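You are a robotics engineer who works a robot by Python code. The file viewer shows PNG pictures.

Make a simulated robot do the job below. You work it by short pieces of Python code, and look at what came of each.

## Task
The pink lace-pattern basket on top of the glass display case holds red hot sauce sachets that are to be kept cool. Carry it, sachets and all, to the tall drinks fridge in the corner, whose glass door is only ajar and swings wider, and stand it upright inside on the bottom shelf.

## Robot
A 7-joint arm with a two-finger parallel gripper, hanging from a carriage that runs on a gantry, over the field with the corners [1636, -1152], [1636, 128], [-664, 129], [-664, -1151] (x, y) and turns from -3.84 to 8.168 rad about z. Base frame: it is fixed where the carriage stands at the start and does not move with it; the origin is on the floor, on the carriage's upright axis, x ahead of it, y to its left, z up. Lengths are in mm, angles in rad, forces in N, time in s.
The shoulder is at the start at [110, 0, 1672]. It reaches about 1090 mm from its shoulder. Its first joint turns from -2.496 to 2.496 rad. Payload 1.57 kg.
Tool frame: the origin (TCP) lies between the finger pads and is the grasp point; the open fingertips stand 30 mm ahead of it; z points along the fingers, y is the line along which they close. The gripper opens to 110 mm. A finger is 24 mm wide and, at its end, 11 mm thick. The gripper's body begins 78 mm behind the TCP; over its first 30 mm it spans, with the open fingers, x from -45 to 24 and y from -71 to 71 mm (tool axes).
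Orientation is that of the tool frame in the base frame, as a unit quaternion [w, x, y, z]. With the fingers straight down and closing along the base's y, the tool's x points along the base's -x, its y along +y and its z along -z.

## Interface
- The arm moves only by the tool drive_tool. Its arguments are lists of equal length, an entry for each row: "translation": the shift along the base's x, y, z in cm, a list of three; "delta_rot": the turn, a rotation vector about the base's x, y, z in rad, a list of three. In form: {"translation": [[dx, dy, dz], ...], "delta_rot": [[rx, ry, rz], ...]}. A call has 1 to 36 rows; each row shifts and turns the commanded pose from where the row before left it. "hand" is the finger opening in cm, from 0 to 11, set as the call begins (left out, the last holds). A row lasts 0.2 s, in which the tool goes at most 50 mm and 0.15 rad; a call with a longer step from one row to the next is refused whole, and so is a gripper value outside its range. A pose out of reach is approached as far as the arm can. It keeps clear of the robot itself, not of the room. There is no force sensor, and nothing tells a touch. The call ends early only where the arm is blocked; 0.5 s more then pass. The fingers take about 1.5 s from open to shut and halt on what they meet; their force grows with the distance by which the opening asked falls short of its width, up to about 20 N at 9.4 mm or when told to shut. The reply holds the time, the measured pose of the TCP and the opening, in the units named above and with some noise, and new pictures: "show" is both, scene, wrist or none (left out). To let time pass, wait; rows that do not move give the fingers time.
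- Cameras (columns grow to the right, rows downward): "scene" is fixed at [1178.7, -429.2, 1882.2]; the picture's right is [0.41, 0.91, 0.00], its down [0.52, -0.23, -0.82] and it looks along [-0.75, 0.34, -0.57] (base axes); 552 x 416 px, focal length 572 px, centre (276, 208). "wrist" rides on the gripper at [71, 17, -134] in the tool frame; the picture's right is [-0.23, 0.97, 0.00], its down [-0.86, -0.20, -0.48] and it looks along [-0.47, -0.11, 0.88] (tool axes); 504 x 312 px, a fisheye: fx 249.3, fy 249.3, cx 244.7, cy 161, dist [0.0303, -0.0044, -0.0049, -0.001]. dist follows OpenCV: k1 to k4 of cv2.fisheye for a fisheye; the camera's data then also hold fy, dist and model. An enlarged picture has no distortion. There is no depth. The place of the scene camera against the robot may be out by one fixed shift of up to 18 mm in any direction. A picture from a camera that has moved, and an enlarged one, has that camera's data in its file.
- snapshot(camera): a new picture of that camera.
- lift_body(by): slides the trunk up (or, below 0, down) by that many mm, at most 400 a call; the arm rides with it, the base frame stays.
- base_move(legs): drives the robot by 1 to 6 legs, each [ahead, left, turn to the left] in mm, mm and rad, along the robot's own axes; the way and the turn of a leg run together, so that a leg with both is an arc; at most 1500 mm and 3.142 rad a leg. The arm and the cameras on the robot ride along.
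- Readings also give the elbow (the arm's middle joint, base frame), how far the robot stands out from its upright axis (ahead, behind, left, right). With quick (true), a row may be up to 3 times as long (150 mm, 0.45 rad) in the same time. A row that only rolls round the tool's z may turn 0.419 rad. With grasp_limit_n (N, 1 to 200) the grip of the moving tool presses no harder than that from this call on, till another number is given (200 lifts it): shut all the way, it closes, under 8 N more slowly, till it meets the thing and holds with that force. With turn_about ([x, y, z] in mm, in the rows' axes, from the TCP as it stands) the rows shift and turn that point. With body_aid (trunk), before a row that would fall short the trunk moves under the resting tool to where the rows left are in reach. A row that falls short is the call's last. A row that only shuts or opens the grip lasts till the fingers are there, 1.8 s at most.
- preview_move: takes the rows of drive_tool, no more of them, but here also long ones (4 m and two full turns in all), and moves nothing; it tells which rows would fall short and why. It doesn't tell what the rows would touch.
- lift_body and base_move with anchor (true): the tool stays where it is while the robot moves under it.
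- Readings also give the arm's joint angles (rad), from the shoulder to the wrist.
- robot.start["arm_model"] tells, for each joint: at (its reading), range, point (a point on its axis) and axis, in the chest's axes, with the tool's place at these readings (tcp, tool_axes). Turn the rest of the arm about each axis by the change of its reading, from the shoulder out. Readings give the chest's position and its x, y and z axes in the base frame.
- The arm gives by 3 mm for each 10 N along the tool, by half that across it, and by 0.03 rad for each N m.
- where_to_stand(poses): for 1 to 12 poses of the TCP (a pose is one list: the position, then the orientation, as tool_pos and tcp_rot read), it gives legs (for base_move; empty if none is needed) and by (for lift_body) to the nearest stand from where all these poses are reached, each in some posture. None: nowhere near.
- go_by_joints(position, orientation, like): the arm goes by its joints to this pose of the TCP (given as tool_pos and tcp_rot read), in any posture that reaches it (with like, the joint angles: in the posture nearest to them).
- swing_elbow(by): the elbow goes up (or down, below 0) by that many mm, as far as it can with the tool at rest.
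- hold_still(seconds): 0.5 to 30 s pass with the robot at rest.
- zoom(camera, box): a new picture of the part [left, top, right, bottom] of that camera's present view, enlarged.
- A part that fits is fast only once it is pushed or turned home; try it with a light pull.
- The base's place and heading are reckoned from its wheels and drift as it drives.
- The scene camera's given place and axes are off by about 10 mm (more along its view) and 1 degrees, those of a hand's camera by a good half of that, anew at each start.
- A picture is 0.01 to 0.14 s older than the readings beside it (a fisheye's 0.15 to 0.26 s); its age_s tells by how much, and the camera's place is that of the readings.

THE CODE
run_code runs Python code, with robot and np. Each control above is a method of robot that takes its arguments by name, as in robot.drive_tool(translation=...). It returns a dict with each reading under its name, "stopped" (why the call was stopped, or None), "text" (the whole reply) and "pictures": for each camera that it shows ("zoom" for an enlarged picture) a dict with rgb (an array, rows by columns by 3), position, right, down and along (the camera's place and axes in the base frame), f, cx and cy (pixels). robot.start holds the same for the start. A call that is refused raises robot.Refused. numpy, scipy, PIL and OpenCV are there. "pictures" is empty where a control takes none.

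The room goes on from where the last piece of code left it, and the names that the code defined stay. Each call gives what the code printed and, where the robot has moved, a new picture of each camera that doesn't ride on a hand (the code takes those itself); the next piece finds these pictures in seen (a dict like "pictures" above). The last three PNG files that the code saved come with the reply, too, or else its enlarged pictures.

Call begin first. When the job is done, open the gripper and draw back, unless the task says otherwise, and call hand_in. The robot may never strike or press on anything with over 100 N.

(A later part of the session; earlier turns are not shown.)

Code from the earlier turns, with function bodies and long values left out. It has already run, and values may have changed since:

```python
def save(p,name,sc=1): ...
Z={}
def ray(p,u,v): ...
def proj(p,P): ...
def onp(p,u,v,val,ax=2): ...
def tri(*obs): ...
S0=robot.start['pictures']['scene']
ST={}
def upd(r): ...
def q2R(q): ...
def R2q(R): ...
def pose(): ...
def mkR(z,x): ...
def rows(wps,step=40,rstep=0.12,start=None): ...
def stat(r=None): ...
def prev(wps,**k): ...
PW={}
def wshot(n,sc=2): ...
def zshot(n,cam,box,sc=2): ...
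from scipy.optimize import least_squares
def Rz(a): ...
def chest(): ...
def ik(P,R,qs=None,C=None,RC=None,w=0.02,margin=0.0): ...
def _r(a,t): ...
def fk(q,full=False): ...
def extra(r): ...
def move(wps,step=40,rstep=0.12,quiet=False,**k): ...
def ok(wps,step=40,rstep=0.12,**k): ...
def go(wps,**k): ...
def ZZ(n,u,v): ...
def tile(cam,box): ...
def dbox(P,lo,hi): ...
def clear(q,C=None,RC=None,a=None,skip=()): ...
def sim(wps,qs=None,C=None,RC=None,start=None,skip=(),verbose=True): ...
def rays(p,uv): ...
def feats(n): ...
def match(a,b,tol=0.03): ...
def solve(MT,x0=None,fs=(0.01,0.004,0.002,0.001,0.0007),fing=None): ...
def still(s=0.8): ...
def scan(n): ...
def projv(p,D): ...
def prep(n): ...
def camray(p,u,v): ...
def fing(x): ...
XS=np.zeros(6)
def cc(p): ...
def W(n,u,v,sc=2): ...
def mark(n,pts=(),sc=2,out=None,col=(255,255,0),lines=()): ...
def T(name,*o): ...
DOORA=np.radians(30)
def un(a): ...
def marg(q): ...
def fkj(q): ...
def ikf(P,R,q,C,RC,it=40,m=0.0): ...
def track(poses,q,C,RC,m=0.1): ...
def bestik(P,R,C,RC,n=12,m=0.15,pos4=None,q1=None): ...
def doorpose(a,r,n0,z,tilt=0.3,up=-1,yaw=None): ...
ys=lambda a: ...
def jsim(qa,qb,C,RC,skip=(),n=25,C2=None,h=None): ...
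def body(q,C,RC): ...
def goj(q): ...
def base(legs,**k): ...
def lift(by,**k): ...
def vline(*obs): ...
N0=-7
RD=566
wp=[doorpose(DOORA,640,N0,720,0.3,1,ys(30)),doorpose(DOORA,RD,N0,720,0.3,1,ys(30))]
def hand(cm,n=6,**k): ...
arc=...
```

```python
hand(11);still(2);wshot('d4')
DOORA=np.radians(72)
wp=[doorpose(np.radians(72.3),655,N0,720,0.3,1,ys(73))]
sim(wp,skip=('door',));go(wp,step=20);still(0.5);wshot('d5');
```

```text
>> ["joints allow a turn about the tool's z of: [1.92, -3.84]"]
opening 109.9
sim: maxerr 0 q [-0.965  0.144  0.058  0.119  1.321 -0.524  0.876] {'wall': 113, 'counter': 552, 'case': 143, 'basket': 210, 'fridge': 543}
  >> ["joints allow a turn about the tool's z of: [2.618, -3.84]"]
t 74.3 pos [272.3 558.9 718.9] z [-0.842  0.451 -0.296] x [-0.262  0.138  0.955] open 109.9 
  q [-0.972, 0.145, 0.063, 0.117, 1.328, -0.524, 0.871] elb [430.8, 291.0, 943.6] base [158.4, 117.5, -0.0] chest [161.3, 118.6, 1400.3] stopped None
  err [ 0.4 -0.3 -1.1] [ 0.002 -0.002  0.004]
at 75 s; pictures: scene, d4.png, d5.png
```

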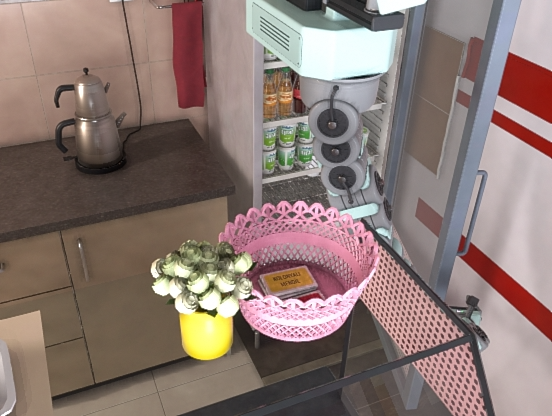

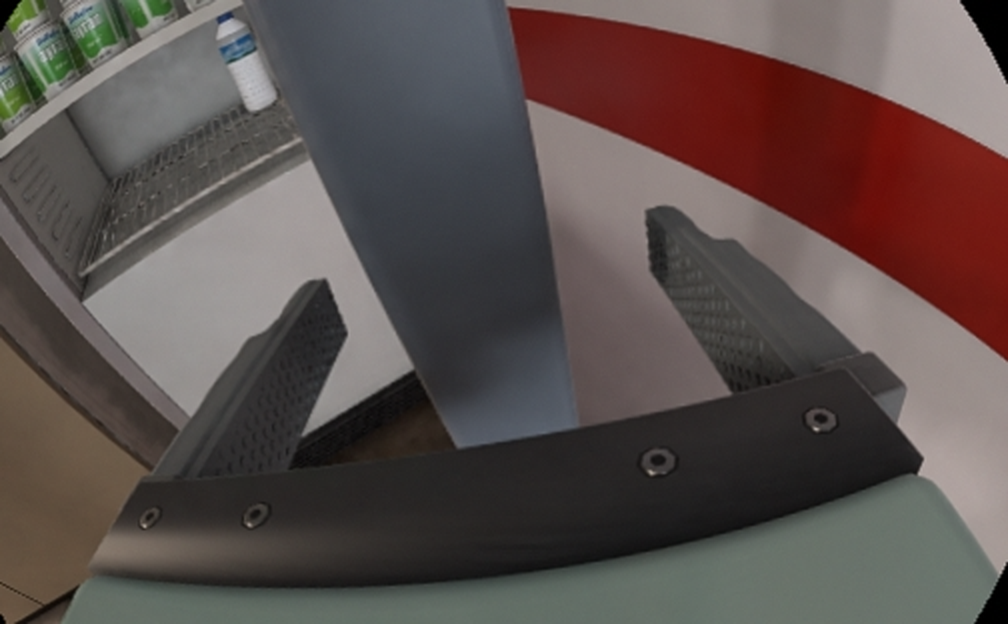

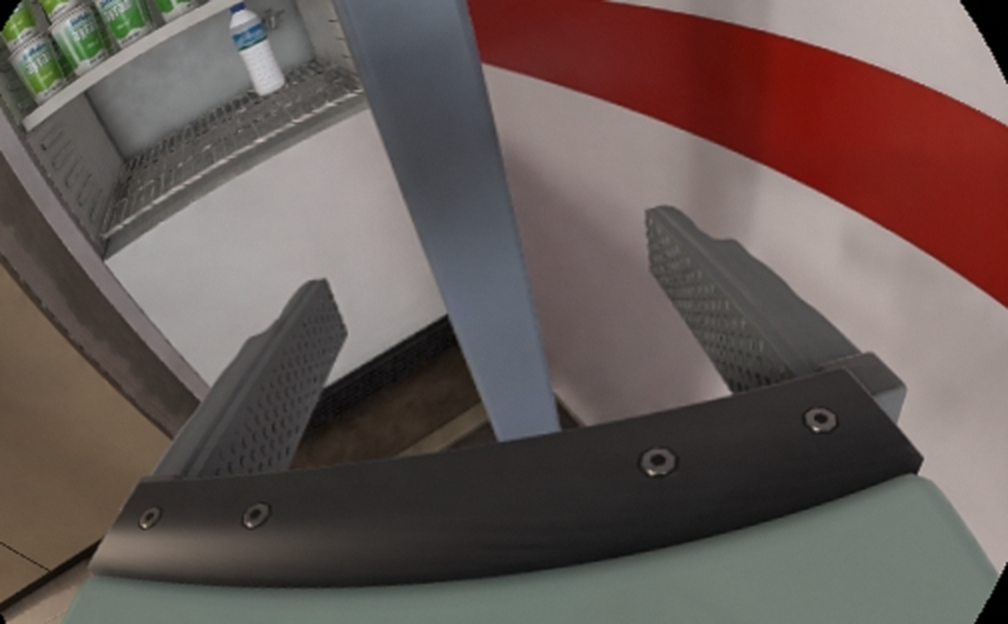

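```python
QD_END=np.array(ST['joint angles'])
wp=[([250,430,700],mkR([-0.85,0.4,-0.3],[0,0,1])),([50,380,700],mkR([-0.9,0.35,-0.15],[0,0,1])),([-120,380,700],mkR([-0.95,0.2,-0.05],[0,0,1]))]
sim(wp)
if go(wp): scan('f0')
wp=[([-170,500,680],mkR([-0.95,0.05,-0.05],[0,0,1]))]
sim(wp)
if go(wp): scan('f1')
```

```text
sim: maxerr 0.5 q [-1.361  0.075 -0.128  0.027  1.522 -0.422  0.343] {'wall': 167, 'counter': 174, 'case': 87, 'basket': 211, 'fridge': 218, 'door': 54}
  >> ["joints allow a turn about the tool's z of: [2.967, -3.316]"]
t 78.8 pos [-121.7  379.   701.6] z [-0.976  0.211 -0.046] x [-0.044  0.013  0.999] open 109.9 
  q [-1.21, 0.075, -0.155, 0.007, 1.4, -0.419, 0.307] elb [222.9, 246.0, 904.8] base [158.4, 117.6, -0.0] chest [160.6, 117.0, 1398.4] stopped None
  err [-1.7 -1.   1.6] [-0.002  0.006 -0.005]
sim: maxerr 85.6 q [-2.055  0.205  0.041 -0.033  2.019 -0.409  0.464] {'wall': 215, 'counter': 190, 'case': 163, 'basket': 211, 'fridge': 184, 'door': 72}
PREVIEW would fall short: row 1, 2, 3, 4 (row 1: the arm is stretched; short by 17.0 mm and 0.017 rad; the last pose is in reach with the trunk moved by -150.0 mm; with body_aid the robot looks for a place from which the rows are in reach)
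at 80 s; pictures: scene, f0.png
```

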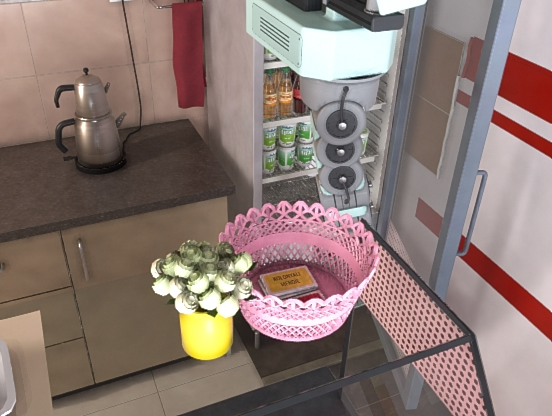

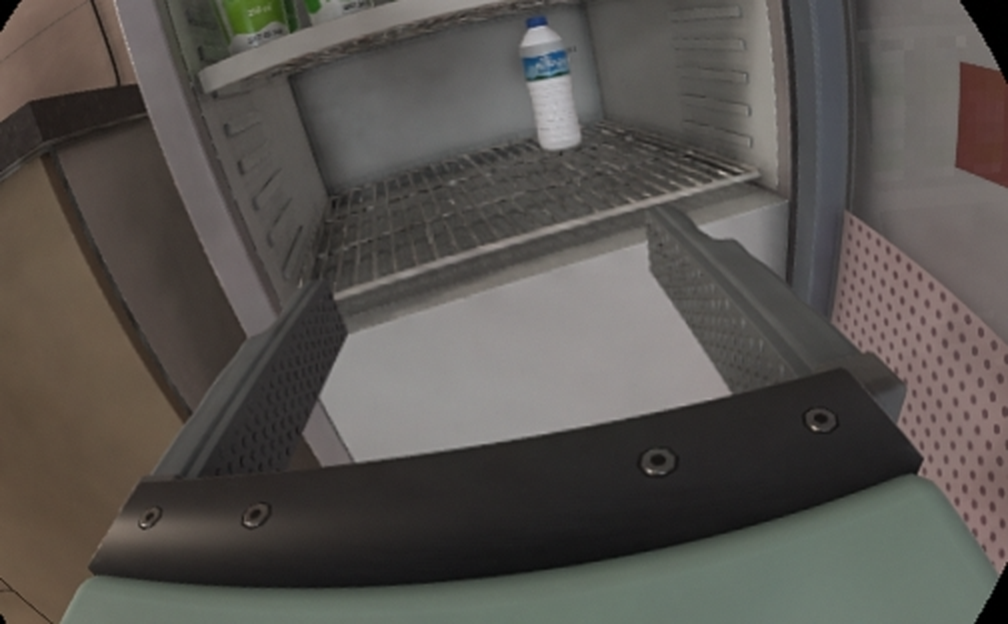

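```python
wp=[([-130,470,790],mkR([-0.95,0.05,-0.15],[0,-0.2,1]))]
sim(wp)
if go(wp): scan('f1')
wp=[([-150,340,830],mkR([-0.9,0.25,-0.15],[0,-0.2,1]))]
sim(wp)
if go(wp): scan('f2')
```

```text
sim: maxerr 0.1 q [-1.435  0.047 -0.174  0.23   1.108 -0.455  0.92 ] {'wall': 224, 'counter': 189, 'case': 155, 'basket': 211, 'fridge': 216, 'door': 60}
  >> ["joints allow a turn about the tool's z of: [3.142, -3.491]"]
t 81.1 pos [-128.6  469.6  790. ] z [-0.986  0.053 -0.156] x [-0.164 -0.196  0.967] open 109.9 
  q [-0.934, 0.257, -0.349, -0.175, 1.36, -0.321, 0.075] elb [258.2, 407.4, 1009.6] base [158.4, 117.5, -0.0] chest [161.6, 118.9, 1400.9] stopped None
  err [ 1.4 -0.4  0. ] [ 0.006 -0.001  0.   ]
sim: maxerr 57.2 q [-0.367  0.151 -0.335 -0.297  1.295 -0.233 -0.516] {'wall': 258, 'counter': 132, 'case': 109, 'basket': 185, 'fridge': 177, 'door': 96}
PREVIEW would fall short: row 3, 4 (row 3: joint 4 at its end (1 is at the shoulder); short by 30.0 mm and 0.052 rad; another posture of the arm reaches the last pose; with body_aid the robot looks for a place from which the rows are in reach)
at 82 s; pictures: scene, f1.png
```

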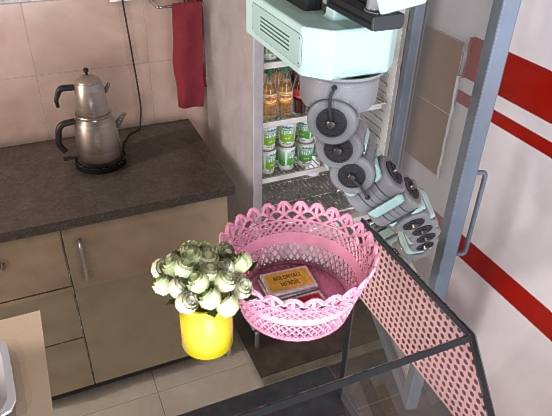

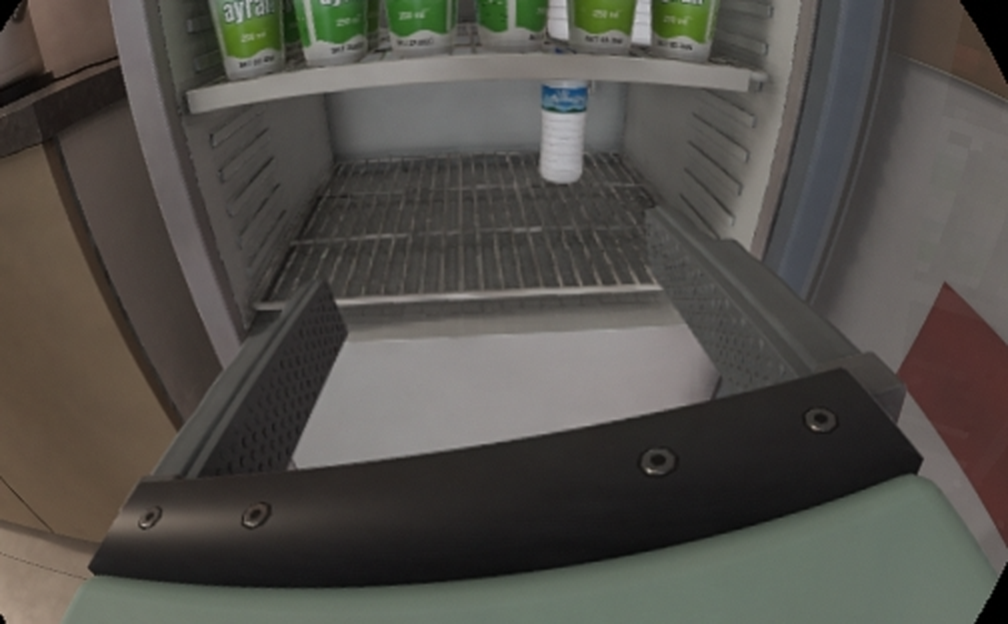

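```python
def yline(*obs):
    A=[];b=[]
    for o in obs:
        p,d=ray(*W(*o));n=np.array([-d[2],d[0]]);n/=np.linalg.norm(n);A.append(n);b.append(n@p[[0,2]])
    A=np.array(A);b=np.array(b);x=np.linalg.lstsq(A,b,rcond=None)[0];return x.round(1),np.round(A@x-b,1)
print('wire',yline(('f0',340,296),('f0',500,248),('f0',640,204),('f0',755,175),('f1',345,302),('f1',500,295),('f1',655,287),('s0',500,333),('s0',600,319)))
print('strip bot',yline(('f0',205,92),('f0',400,25),('f1',192,112),('f1',500,79),('f1',748,91),('s0',353,260)))
print('strip top',yline(('f0',200,70),('f0',370,12),('f1',188,91),('f1',500,54),('f1',750,68),('s0',350,252)))
print('sill',yline(('f0',352,333),('f0',640,241),('f0',788,202),('f1',350,340),('f1',680,324),('s0',396,365)))
T('back L',('f0',331,194),('f1',335,162))
T('back R',('f0',606,123),('f1',620,155))
T('bottle front bottom',('f0',561,150),('f1',561,183),('d5',270,95),('v1',322,92))
T('strip L bot',('f0',205,92),('f1',192,112))
T('counter corner',('f0',143,114),('f1',125,80))
def fridge_lines():
    ys_=np.linspace(235,720,20)
    return [[[x,y,z] for y in ys_] for x,z in((-420,595),(-408,803),(-408,825),(-385,573))]
mark('f0',lines=fridge_lines());mark('f1',lines=fridge_lines())
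```

```text
wire (array([-424.3,  593.4]), array([ 0. , -2.4,  1. , -0.1,  0.9,  0.1,  2. , -3. ,  1.5]))
strip bot (array([-413.2,  804.8]), array([ 0.1, -0.9,  0.5, -0.1,  0.9, -0.5]))
strip top (array([-411.8,  823.5]), array([-0.2, -3.1,  0.6,  1.2,  2.9, -1.8]))
sill (array([-391.3,  570.1]), array([-0.2,  1.6, -2.6,  1.4,  1.1, -1.4]))
back L [-842.  240.  605.] [0.6, 0.6]
back R [-848.  742.  595.] [2.0, 2.0]
bottle front bottom [-712.  602.  595.] [1.8, 5.4, 4.9, 2.8]
strip L bot [-418.  233.  805.] [0.6, 0.6]
counter corner [-486.  133.  831.] [15.3, 15.3]
at 82 s; pictures: f0m.png, f1m.png
```

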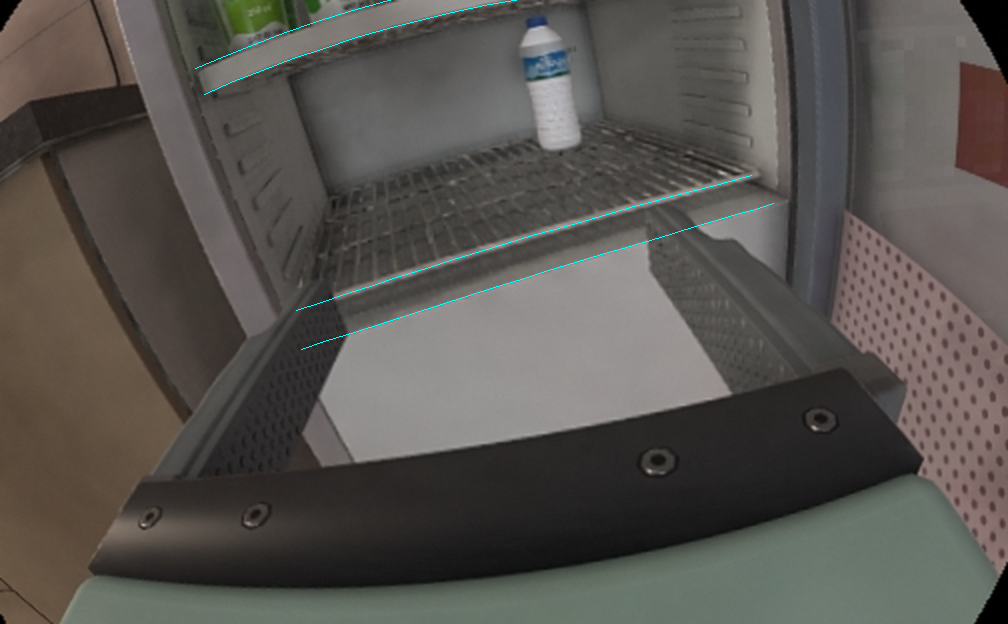

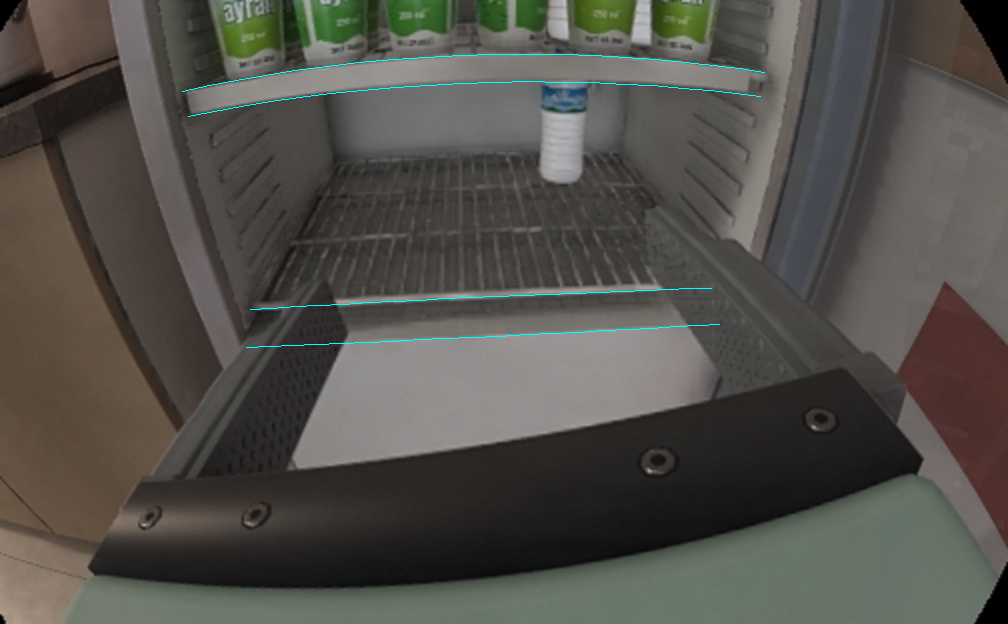

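```python
C,RC=chest();qn=np.array(ST['joint angles'])
for q in ([-1.0,-0.05,-0.1,0.1,1.0,-0.6,1.0],[-0.8,-0.08,-0.05,0.1,0.8,-0.62,1.5]):
    mn,ps=jsim(qn,q,C,RC);print(mn,ps[::6].round().tolist(),(RC@fk(np.array(q))[1]).T)
```

```text
{'wall': 226, 'counter': 112, 'case': 146, 'basket': 208, 'fridge': 206, 'door': 52} [[-128.0, 468.0, 790.0], [-138.0, 449.0, 795.0], [-134.0, 396.0, 783.0], [-127.0, 307.0, 766.0], [-118.0, 188.0, 759.0]] [[ 0.181  0.63   0.755]
 [-0.175  0.776 -0.606]
 [-0.968 -0.022  0.251]]
{'wall': 226, 'counter': 98, 'case': 143, 'basket': 208, 'fridge': 218, 'door': 52} [[-128.0, 468.0, 790.0], [-121.0, 445.0, 784.0], [-110.0, 377.0, 761.0], [-107.0, 266.0, 742.0], [-113.0, 124.0, 746.0]] [[ 0.044  0.968  0.247]
 [-0.238  0.251 -0.938]
 [-0.97  -0.017  0.242]]
at 82 s; pictures: none, as the robot has not moved
```

```python
go([([-60,400,740],None)],quiet=True)
q=[-0.8,-0.03,0.03,0.1,0.8,-0.62,1.5]
mn,ps=jsim(ST['joint angles'],q,*chest());print(mn,ps[::6].round().tolist())
if min(mn.values())>50:
    goj(q);lift(250);scan('u0')
```

```text
>> ["joints allow a turn about the tool's z of: [3.316, -3.316]"]
  err [-2.8 -1.2 -0.7] None
{'wall': 293, 'counter': 216, 'case': 126, 'basket': 205, 'fridge': 287, 'door': 110} [[-61.0, 399.0, 740.0], [-48.0, 391.0, 726.0], [-28.0, 339.0, 702.0], [-10.0, 249.0, 681.0], [4.0, 132.0, 676.0]]
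jsim {'wall': 293, 'counter': 216, 'case': 126, 'basket': 205, 'fridge': 287, 'door': 110}
t 85.4 pos [  3.9 131.5 675.3] z [-0.999 -0.038  0.028] x [-0.03   0.969  0.245] open 109.9 
  q [-0.911, 0.045, 0.03, -0.03, 0.862, -0.553, 1.304] elb [315.0, 147.7, 881.7] base [158.4, 117.6, -0.0] chest [161.7, 119.0, 1401.1] stopped None
t 89.1 pos [  4.4 132.6 925.2] z [-0.999 -0.041  0.028] x [-0.033  0.968  0.248] open 109.9 
  q [-0.942, 0.049, 0.031, -0.033, 0.888, -0.552, 1.293] elb [317.5, 152.0, 1133.8] base [158.4, 117.5, -0.0] chest [161.1, 118.6, 1650.2] stopped None
at 90 s; pictures: scene, u0.png
```

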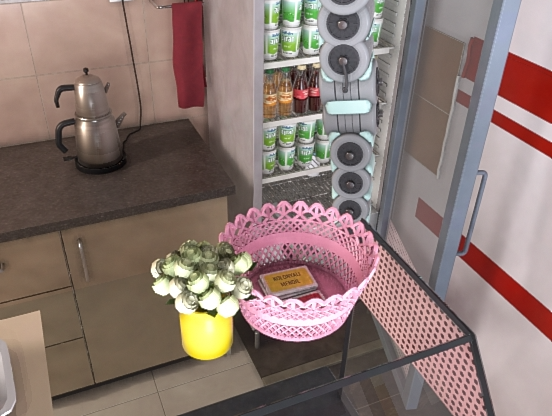

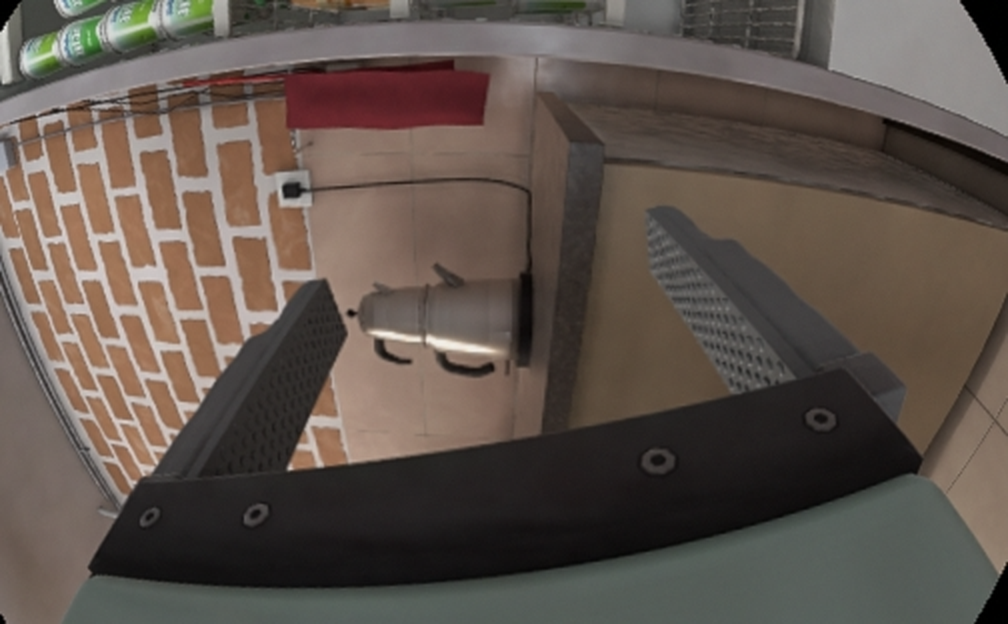

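```python
C,RC=chest();qn=np.array(ST['joint angles'])
qa=np.array([-0.9,0.08,0,0.1,0,-0.21,0.0])
mn,ps=jsim(qn,qa,C,RC);print(mn,ps[::6].round().tolist())
Ca=np.array([-100,50,1650.]);Cb=np.array([-300,-200,1650.])
print(jsim(qa,qa,C,RC,C2=Ca)[0],jsim(qa,qa,Ca,RC,C2=Cb)[0])
Pv=np.array([330,200,1500.]);Rv=mkR([0.35,0.1,-0.9],[-1,0,0])
qb,e=ikf(Pv,Rv,[-0.75,0.35,0,0.3,0,-0.6,0],Cb,RC,m=0.1);print(qb,e)
mn,ps=jsim(qa,qb,Cb,RC);print(mn,ps[::3].round().tolist())
```

```text
{'wall': 377, 'counter': 228, 'case': 124, 'basket': 200, 'fridge': 354, 'door': 252} [[5.0, 132.0, 927.0], [67.0, 123.0, 830.0], [171.0, 152.0, 745.0], [300.0, 222.0, 696.0], [435.0, 324.0, 700.0]]
{'wall': 377, 'counter': 353, 'case': 144, 'basket': 206, 'fridge': 358, 'door': 201} {'wall': 446, 'counter': 150, 'case': 281, 'basket': 406, 'fridge': 318, 'door': 224}
[-0.295  0.344 -0.578  0.37  -1.135 -0.647  0.396] 82.79077941716798
{'wall': 370, 'counter': 150, 'case': 167, 'basket': 203, 'fridge': 292, 'door': 147} [[-27.0, 6.0, 700.0], [6.0, 125.0, 757.0], [59.0, 221.0, 836.0], [125.0, 288.0, 934.0], [193.0, 325.0, 1045.0], [256.0, 330.0, 1161.0], [304.0, 308.0, 1275.0], [333.0, 264.0, 1377.0], [341.0, 208.0, 1461.0]]
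at 90 s; pictures: none, as the robot has not moved
```

```python
for bx,by,h in ((-300,-155,0),(-200,-155,0),(-400,-155,0)):
    C=np.array([bx,by,1655.]);RC=Rz(h)
    for nm,P,R in (('view',[400,-155,1520],mkR([0.85,0,-0.5],[0,0,1])),('view2',[400,-155,1520],mkR([0.85,0,-0.5],[0,1,0])),('pre',[510,-155,1490],mkR([0.36,0,-0.93],[0,1,0])),('grasp',[545,-155,1400],mkR([0.36,0,-0.93],[0,1,0]))):
        o=bestik(P,R,C,RC,n=6,m=0.05,q1=0)
        o.sort(key=lambda q:abs(q[2]))
        print(bx,nm,len(o),o[0] if o else None)
```

```text
-300 view 0 None
-300 view2 0 None
-300 pre 4 [-0.731  0.535  0.502  0.187  0.076 -0.66   1.336]
-300 grasp 3 [ 0.242  0.433 -0.196  0.262 -0.16  -0.664  1.596]
-200 view 0 None
-200 view2 0 None
-200 pre 0 None
-200 grasp 0 None
-400 view 1 [-0.27   0.267  0.603  0.495  0.936 -0.531 -2.617]
-400 view2 4 [ 0.039  0.274 -0.156  0.541 -0.289 -0.642  1.38 ]
-400 pre 0 None
-400 grasp 0 None
at 90 s; pictures: none, as the robot has not moved
```

```python
Cb=np.array([-200,-200,1650.]);RC=np.eye(3);Cc=np.array([-400,-160,1650.])
qb=np.array([-0.9,0.28,0,0.5,0,-0.62,0.8])
print(jsim(qa,qa,Ca,RC,C2=Cb)[0])
mn,ps=jsim(qa,qb,Cb,RC);print(mn,ps[::3].round().tolist())
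print(jsim(qb,qb,Cb,RC,C2=Cc)[0])
qc=np.array([-0.35,0.28,0,0.5,0,-0.62,0.8])
mn,ps=jsim(qb,qc,Cc,RC);print(mn,ps[::6].round().tolist(),fk(qc)[1].T)
```

```text
{'wall': 446, 'counter': 250, 'case': 271, 'basket': 406, 'fridge': 356, 'door': 224}
{'wall': 320, 'counter': 250, 'case': 203, 'basket': 288, 'fridge': 406, 'door': 182} [[73.0, 6.0, 700.0], [150.0, 103.0, 759.0], [218.0, 188.0, 838.0], [274.0, 259.0, 933.0], [317.0, 313.0, 1039.0], [347.0, 350.0, 1152.0], [363.0, 370.0, 1266.0], [365.0, 374.0, 1377.0], [356.0, 362.0, 1481.0]]
{'wall': 295, 'counter': 431, 'case': 278, 'basket': 288, 'fridge': 225, 'door': 75}
{'wall': 295, 'counter': 431, 'case': 111, 'basket': 111, 'fridge': 225, 'door': 76} [[156.0, 402.0, 1481.0], [229.0, 336.0, 1481.0], [292.0, 260.0, 1481.0], [344.0, 176.0, 1481.0], [384.0, 86.0, 1481.0]] [[-0.611  0.541 -0.579]
 [ 0.136  0.791  0.596]
 [ 0.78   0.285 -0.557]]
at 90 s; pictures: none, as the robot has not moved
```

```python
def baseto(x,y,h=None,**k):
    bx,by,bh=ST['robot x, y, heading'];d=Rz(-bh)@np.array([x-bx,y-by,0])
    return base([[d[0],d[1],0 if h is None else h-bh]],**k)
goj(qa);baseto(-100,50);baseto(-200,-200);wshot('u1');
```

```text
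jsim {'wall': 377, 'counter': 228, 'case': 124, 'basket': 200, 'fridge': 354, 'door': 252}
t 92.2 pos [420.  284.7 689.5] z [-0.031 -0.048 -0.998] x [-0.639 -0.767  0.056] open 109.9 
  q [-2.283, 0.01, 0.258, 0.014, 1.401, -0.194, 0.012] elb [371.5, 227.7, 1159.1] base [158.4, 117.4, -0.0] chest [160.4, 117.8, 1639.5] stopped None
t 94.2 pos [180.  255.5 700. ] z [ 0.009  0.004 -1.   ] x [-0.62  -0.785 -0.009] open 109.9 
  q [-2.416, 0.014, 0.283, -0.007, 1.532, -0.185, -0.04] elb [111.0, 175.1, 1164.4] base [-93.4, 53.4, -0.002] chest [-93.8, 48.8, 1640.5] stopped None
t 96.2 pos [ 74.8   4.  701.4] z [ 0.009  0.004 -1.   ] x [-0.62  -0.785 -0.009] open 109.9 
  q [-2.416, 0.014, 0.283, -0.007, 1.532, -0.185, -0.04] elb [4.1, -76.0, 1161.7] base [-200.8, -203.4, -0.001] chest [-200.6, -201.5, 1640.5] stopped None
at 96 s; pictures: scene, u1.png
```

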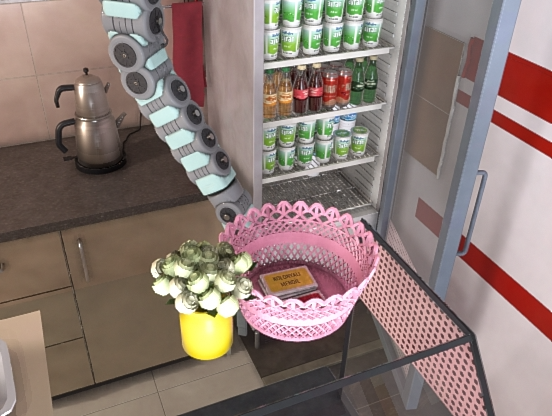

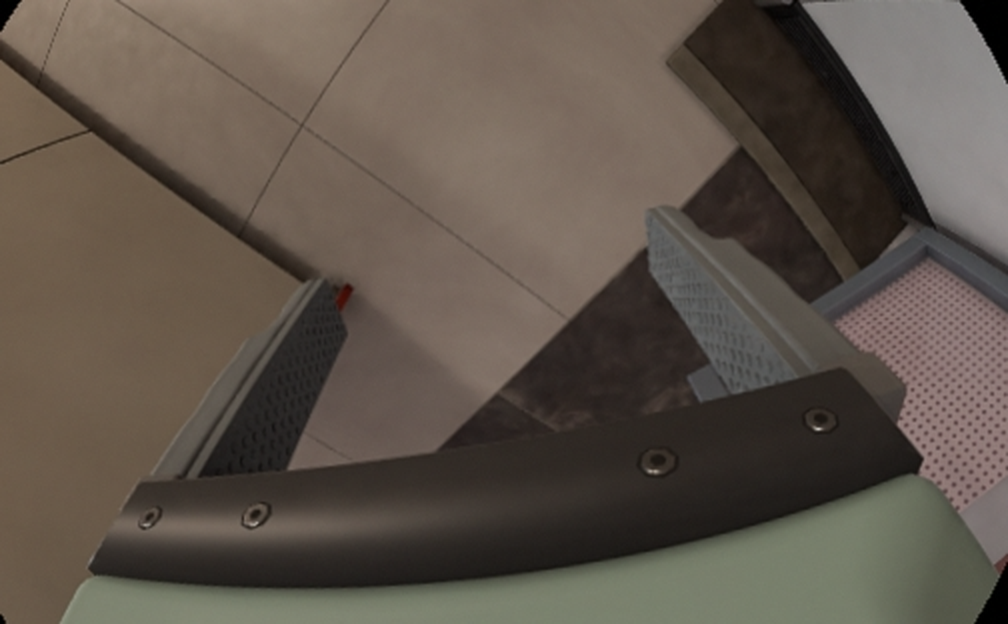

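```python
qm=np.array([-0.9,0.0,0,0.3,0,-0.35,0.3])
mn,ps=jsim(ST['joint angles'],qm,*chest());print(mn,ps[::4].round().tolist())
if min(mn.values())>80:
    r=goj(qm);print(r['text']);still(1);stat()
```

```text
{'wall': 640, 'counter': 141, 'case': 292, 'basket': 440, 'fridge': 304, 'door': 425} [[73.0, 6.0, 701.0], [17.0, -41.0, 686.0], [-30.0, -51.0, 685.0], [-53.0, -30.0, 694.0], [-37.0, 11.0, 712.0], [22.0, 50.0, 741.0], [120.0, 63.0, 784.0]]
jsim {'wall': 640, 'counter': 141, 'case': 292, 'basket': 440, 'fridge': 304, 'door': 425}
t 100.5 pos [120.1  62.9 784.1] z [ 0.093  0.119 -0.989] x [-0.818 -0.557 -0.144] open 109.9 
  q [-0.901, -0.002, 0.0, 0.304, 0.0, -0.353, 0.297] elb [-23.5, -120.2, 1158.5] base [-201.1, -203.8, -0.001] chest [-200.8, -202.4, 1640.3] stopped None
time: 100.5
tool_pos: [120.1, 62.9, 784.1]
tcp_rot: [0.062, -0.295, 0.952, 0.043]
opening: 109.9
joint angles: [-0.901, -0.002, 0.0, 0.304, 0.0, -0.353, 0.297]
elbow: [-23.5, -120.2, 1158.5]
trunk travel left (down, up): [-579.0, 16.0]
robot x, y, heading: [-201.1, -203.8, -0.001]
stands out: [370.0, 140.0, 330.0, 107.0]
chest position: [-200.8, -202.4, 1640.3]
chest axes: [[1.0, -0.0015, -0.0001], [0.0015, 1.0, 0.0], [0.0001, 0.0, 1.0]]
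t 101.5 pos [120.   63.1 784. ] z [ 0.093  0.119 -0.989] x [-0.818 -0.557 -0.144] open 109.9 
  q [-0.901, -0.002, 0.0, 0.304, 0.0, -0.353, 0.297] elb [-23.5, -120.2, 1158.5] base [-201.1, -203.8, -0.001] chest [-200.8, -202.4, 1640.3] stopped None
at 102 s; pictures: scene
```

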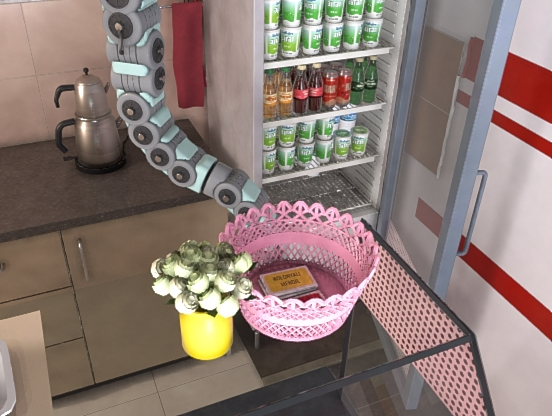

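```python
qb=np.array([-0.78,0.28,0,0.5,0,-0.62,0.8])
mn,ps=jsim(ST['joint angles'],qb,*chest());print(mn)
qm2=(np.array(ST['joint angles'])+qb)/2
goj(qm2);goj(qb);lift(14)
C,RC=chest();print(jsim(ST['joint angles'],ST['joint angles'],C,RC,C2=Cc)[0])
wshot('u2');
```

```text
{'wall': 384, 'counter': 275, 'case': 164, 'basket': 212, 'fridge': 407, 'door': 238}
jsim {'wall': 421, 'counter': 275, 'case': 171, 'basket': 266, 'fridge': 407, 'door': 238}
t 103.3 pos [ 334.2  272.1 1095.4] z [ 0.358  0.395 -0.846] x [-0.869 -0.191 -0.456] open 109.9 
  q [-0.84, 0.14, -0.003, 0.403, -0.009, -0.489, 0.545] elb [94.0, 7.7, 1272.2] base [-201.1, -203.8, -0.001] chest [-201.4, -202.6, 1640.7] stopped None
jsim {'wall': 384, 'counter': 405, 'case': 164, 'basket': 212, 'fridge': 412, 'door': 237}
t 105.1 pos [ 420.3  301.2 1471.3] z [ 0.592  0.584 -0.555] x [-0.779  0.24  -0.579] open 109.9 
  q [-0.77, 0.279, -0.028, 0.503, -0.049, -0.621, 0.771] elb [169.0, 60.8, 1440.8] base [-201.1, -203.8, -0.001] chest [-201.4, -202.6, 1640.8] stopped None
t 106.0 pos [ 419.6  301.3 1485.2] z [ 0.592  0.584 -0.555] x [-0.779  0.24  -0.579] open 109.9 
  q [-0.777, 0.279, -0.014, 0.503, -0.026, -0.623, 0.787] elb [168.6, 56.9, 1449.7] base [-201.1, -203.8, -0.001] chest [-199.8, -202.9, 1653.8] stopped None
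{'wall': 353, 'counter': 436, 'case': 222, 'basket': 212, 'fridge': 246, 'door': 132}
at 106 s; pictures: scene, u2.png
```

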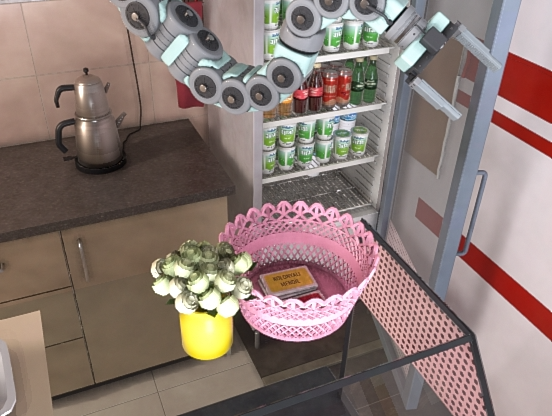

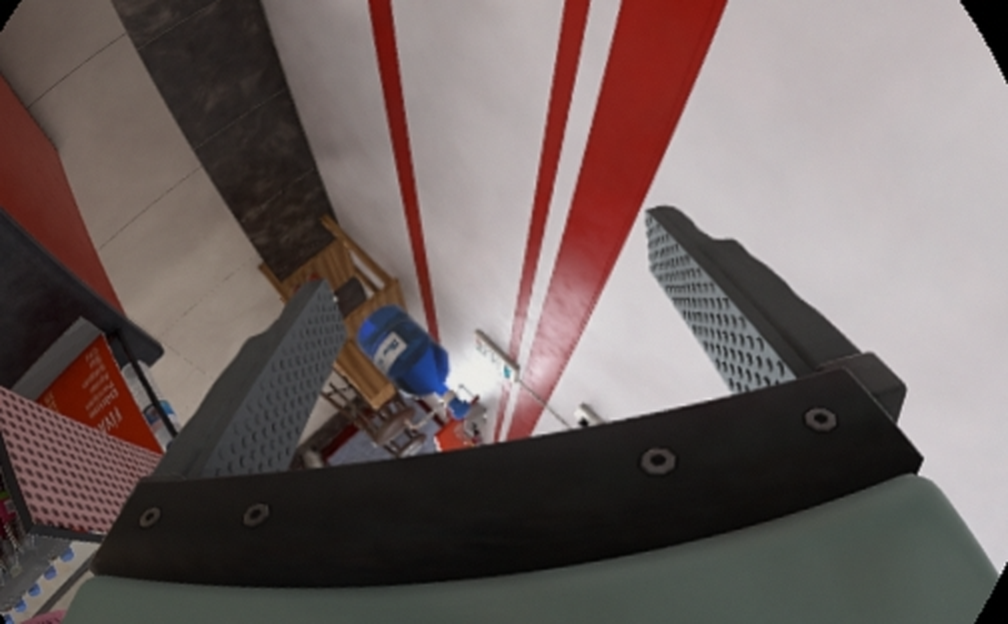

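```python
still(0.6)
SG=[]
def gshot(n):
    p,R=pose();u,v=proj(S0,p);b=[max(0,u-55),max(0,v-45),min(552,u+55),min(416,v+45)]
    zshot(n,'scene',[int(x) for x in b],1.5);SG.append((n,p,R,ST['opening']))
gshot('g0')
baseto(-400,-160)
qc=np.array([-0.3,0.28,0,0.5,0,-0.62,1.5])
goj(qc);scan('b0');
```

```text
t 108.4 pos [ 218.8  348.3 1485.5] z [ 0.591  0.584 -0.556] x [-0.779  0.236 -0.58 ] open 109.9 
  q [-0.777, 0.279, -0.014, 0.503, -0.026, -0.623, 0.787] elb [-30.2, 106.7, 1453.6] base [-394.9, -158.7, 0.001] chest [-399.2, -158.2, 1653.8] stopped None
jsim {'wall': 348, 'counter': 440, 'case': 111, 'basket': 89, 'fridge': 245, 'door': 127}
t 110.2 pos [ 394.4   56.  1484.3] z [ 0.79  0.25 -0.56] x [-0.338  0.939 -0.057] open 109.9 
  q [-0.286, 0.279, -0.024, 0.503, -0.035, -0.625, 1.475] elb [64.3, -42.7, 1453.7] base [-398.4, -157.9, 0.001] chest [-399.4, -158.5, 1654.0] stopped None
at 111 s; pictures: scene, g0.png, b0.png
```

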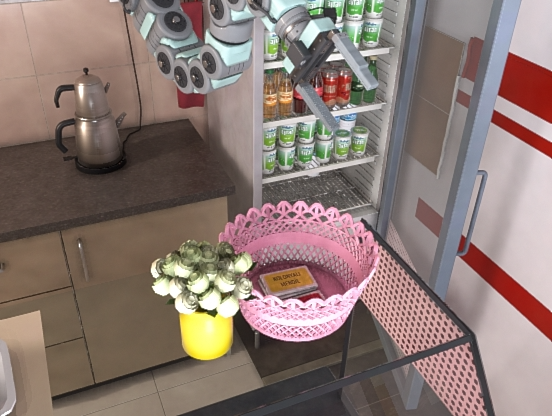

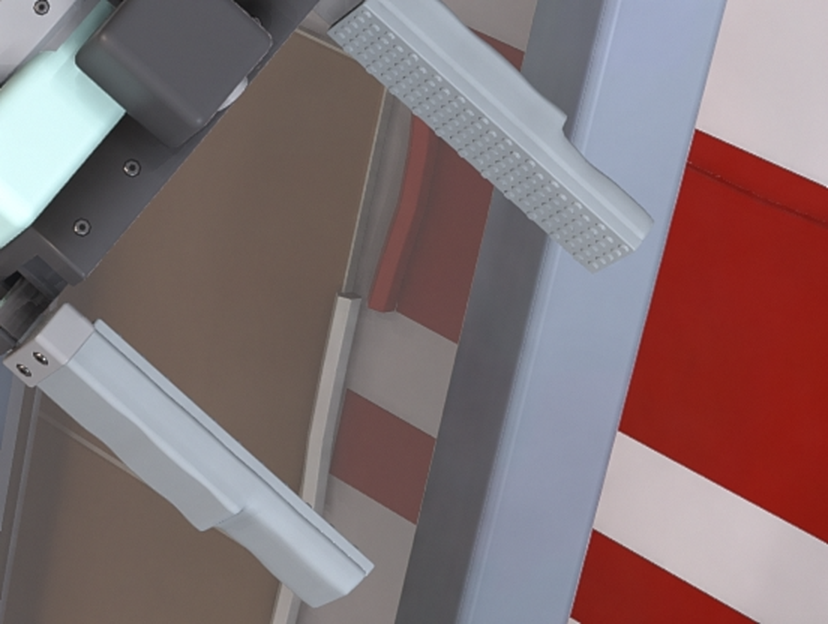

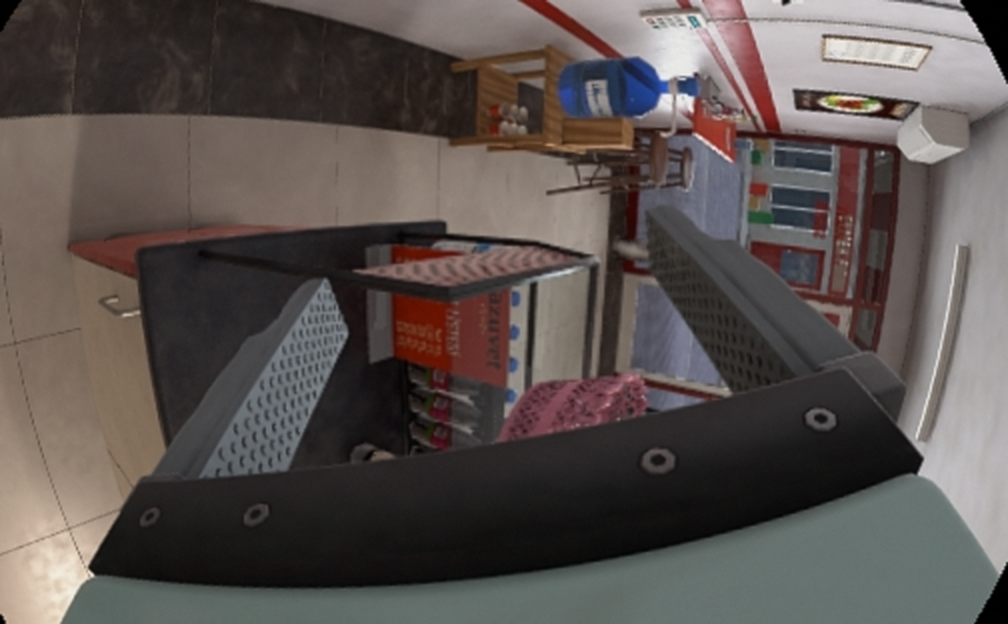

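```python
gshot('g1')
def S(u,v,sc=2): return (cc(S0),u/sc,v/sc)
print('case top corner near aisle',tri(S(726,440),W('b0',447,297)))
print('case top corner far',tri(S(945,672),W('b0',595,262)))
print('rim +y',tri(S(752,500),W('b0',625,377)))
```

```text
case top corner near aisle (array([ 550.438,   15.081, 1337.873]), [3.3, 3.3])
case top corner far (array([ 820.793,   14.934, 1334.763]), [5.8, 5.8])
rim +y (array([ 711.268,  -73.645, 1422.452]), [2.5, 2.5])
at 111 s; pictures: g1.png
```

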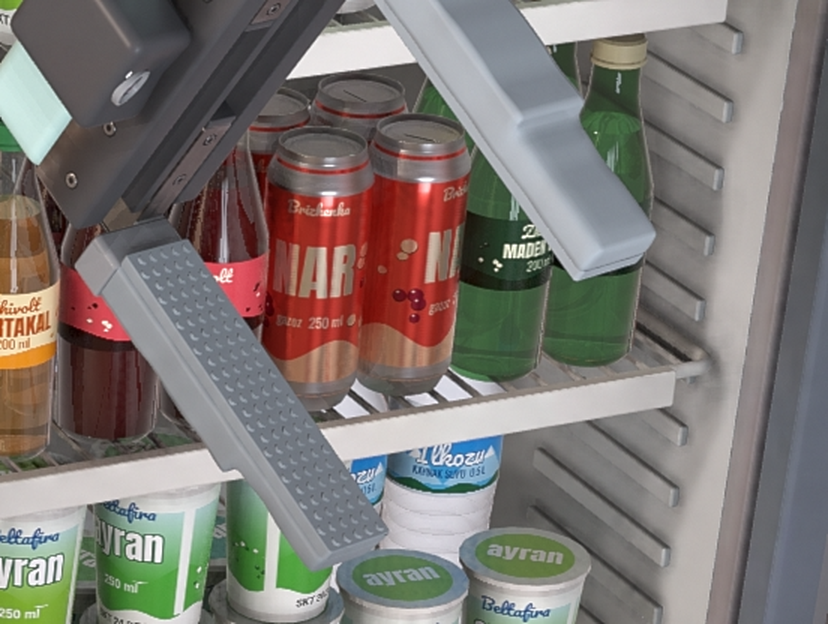

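```python
for n,p,R,o in SG:
    for x in(-12,12):
        for y in(-1,1): print(n,x,y,(proj(PW[n],p+R@np.array([x,y*55.5,30]))*1.5).round())
for q in ([0.0,0.28,0,0.5,0,-0.64,1.5],[0.12,0.3,0,0.5,0,-0.66,1.5]):
    C,RC=chest();p,R=fk(np.array(q));print(RC@p+C,(RC@R).T)
```

```text
g0 -12 -1 [398. 538.]
g0 -12 1 [651. 214.]
g0 12 -1 [359. 555.]
g0 12 1 [607. 238.]
g1 -12 -1 [345. 557.]
g1 -12 1 [586. 281.]
g1 12 -1 [405. 532.]
g1 12 1 [648. 259.]
[ 420.985 -155.547 1469.688] [[-0.046  0.997 -0.056]
 [ 0.604  0.073  0.794]
 [ 0.796  0.003 -0.606]]
[ 415.192 -240.491 1496.074] [[ 0.073  0.996 -0.056]
 [ 0.608  0.     0.794]
 [ 0.79  -0.092 -0.606]]
at 111 s; pictures: none, as the robot has not moved
```

```python
OBS=[]
d0={n:(p,R) for n,p,R,o in SG}
for n,x,y,u,v in [('g0',-12,-1,374,568),('g0',-12,1,640,247),('g0',12,1,592,273),('g1',-12,-1,330,562),('g1',12,-1,388,533),('g1',-12,1,577,281),('g1',12,1,645,265)]:
    p,R=d0[n];OBS.append((PW[n],u/1.5,v/1.5,p+R@np.array([x,y*55.5,30]),3))
OBS+=[(S0,837/2,396/2,np.array([-209,784,739.]),5),(S0,878/2,358/2,np.array([-127,779,866.]),5),(Z['c'],403/1.5,178/1.5,np.array([-53,301,1102.]),6),(Z['c'],598/1.5,203/1.5,np.array([-413,706,814.]),5),
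      (S0,979/2,421/2,np.array([203.8,685,970.]),5),(S0,908/2,440/2,np.array([203.8,564,970.]),5)]
def fitS():
    global XS
    def res(x):
        global XS
        XS=x;r=[]
        for p,u,v,P,s in OBS:
            o,d=ray(cc(p),u,v);w=P-o;r.append((w-d*(w@d))/s)
        return np.r_[np.concatenate(r),x/np.array([12,12,16,15,15,15])]
    s=least_squares(res,np.zeros(6));XS=s.x;print(XS,np.abs(res(XS)[:-6]).max())
fitS()
goj([0.0,0.28,0,0.5,0,-0.64,1.5]);scan('b1');
```

```text
[  7.457  13.036   1.349  12.327  -0.391 -20.616] 1.0938683081139402
jsim {'wall': 653, 'counter': 456, 'case': 87, 'basket': 22, 'fridge': 287, 'door': 436}
t 112.5 pos [ 421.3 -155.3 1470.6] z [ 0.797  0.002 -0.604] x [-0.045  0.997 -0.055] open 109.9 
  q [0.007, 0.279, -0.016, 0.503, -0.03, -0.642, 1.485] elb [79.1, -152.9, 1452.2] base [-398.4, -157.9, 0.001] chest [-399.4, -158.5, 1654.0] stopped None
at 113 s; pictures: scene, b1.png
```

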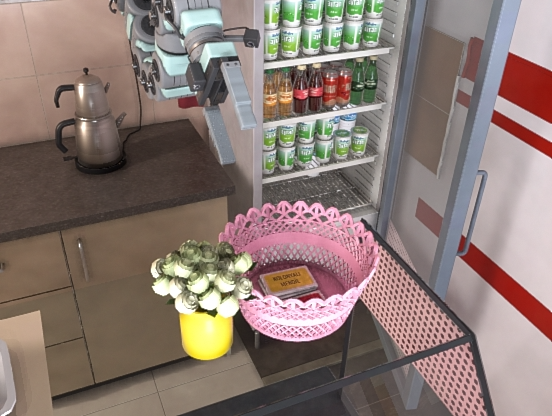

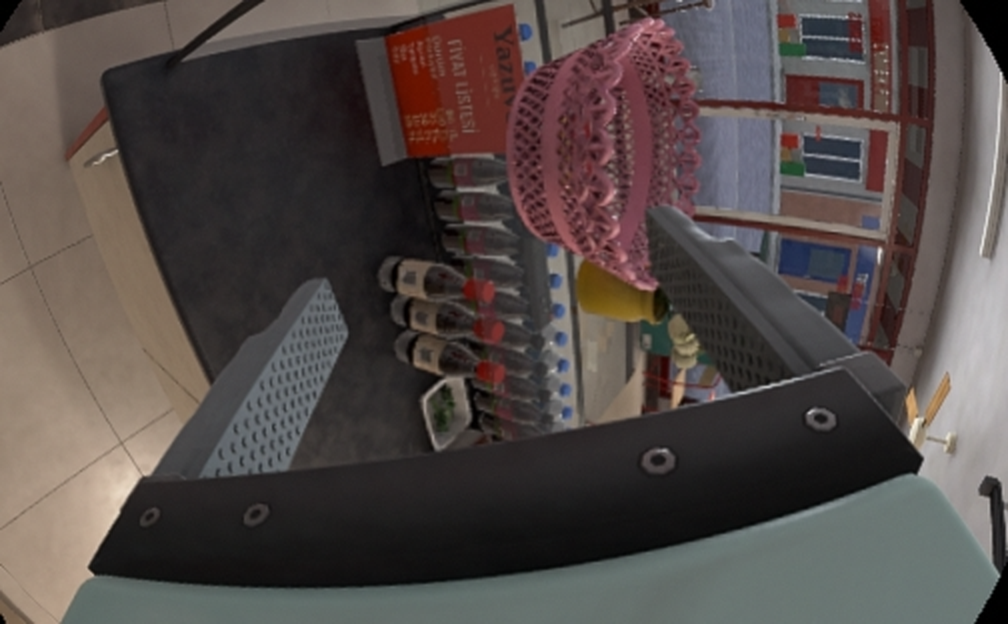

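```python
zshot('bz1','wrist',[225,0,385,160],2)
zshot('bs','scene',[195,190,395,350],2)
gshot('g2');
n,p,R,o=SG[-1]
for x in(-12,12):
    for y in(-1,1): print(n,x,y,(proj(cc(PW[n]),p+R@np.array([x,y*55.5,30]))*1.5).round())
```

```text
g2 -12 -1 [328. 530.]
g2 -12 1 [455. 303.]
g2 12 -1 [423. 514.]
g2 12 1 [558. 288.]
at 113 s; pictures: bz1.png, bs.png, g2.png
```

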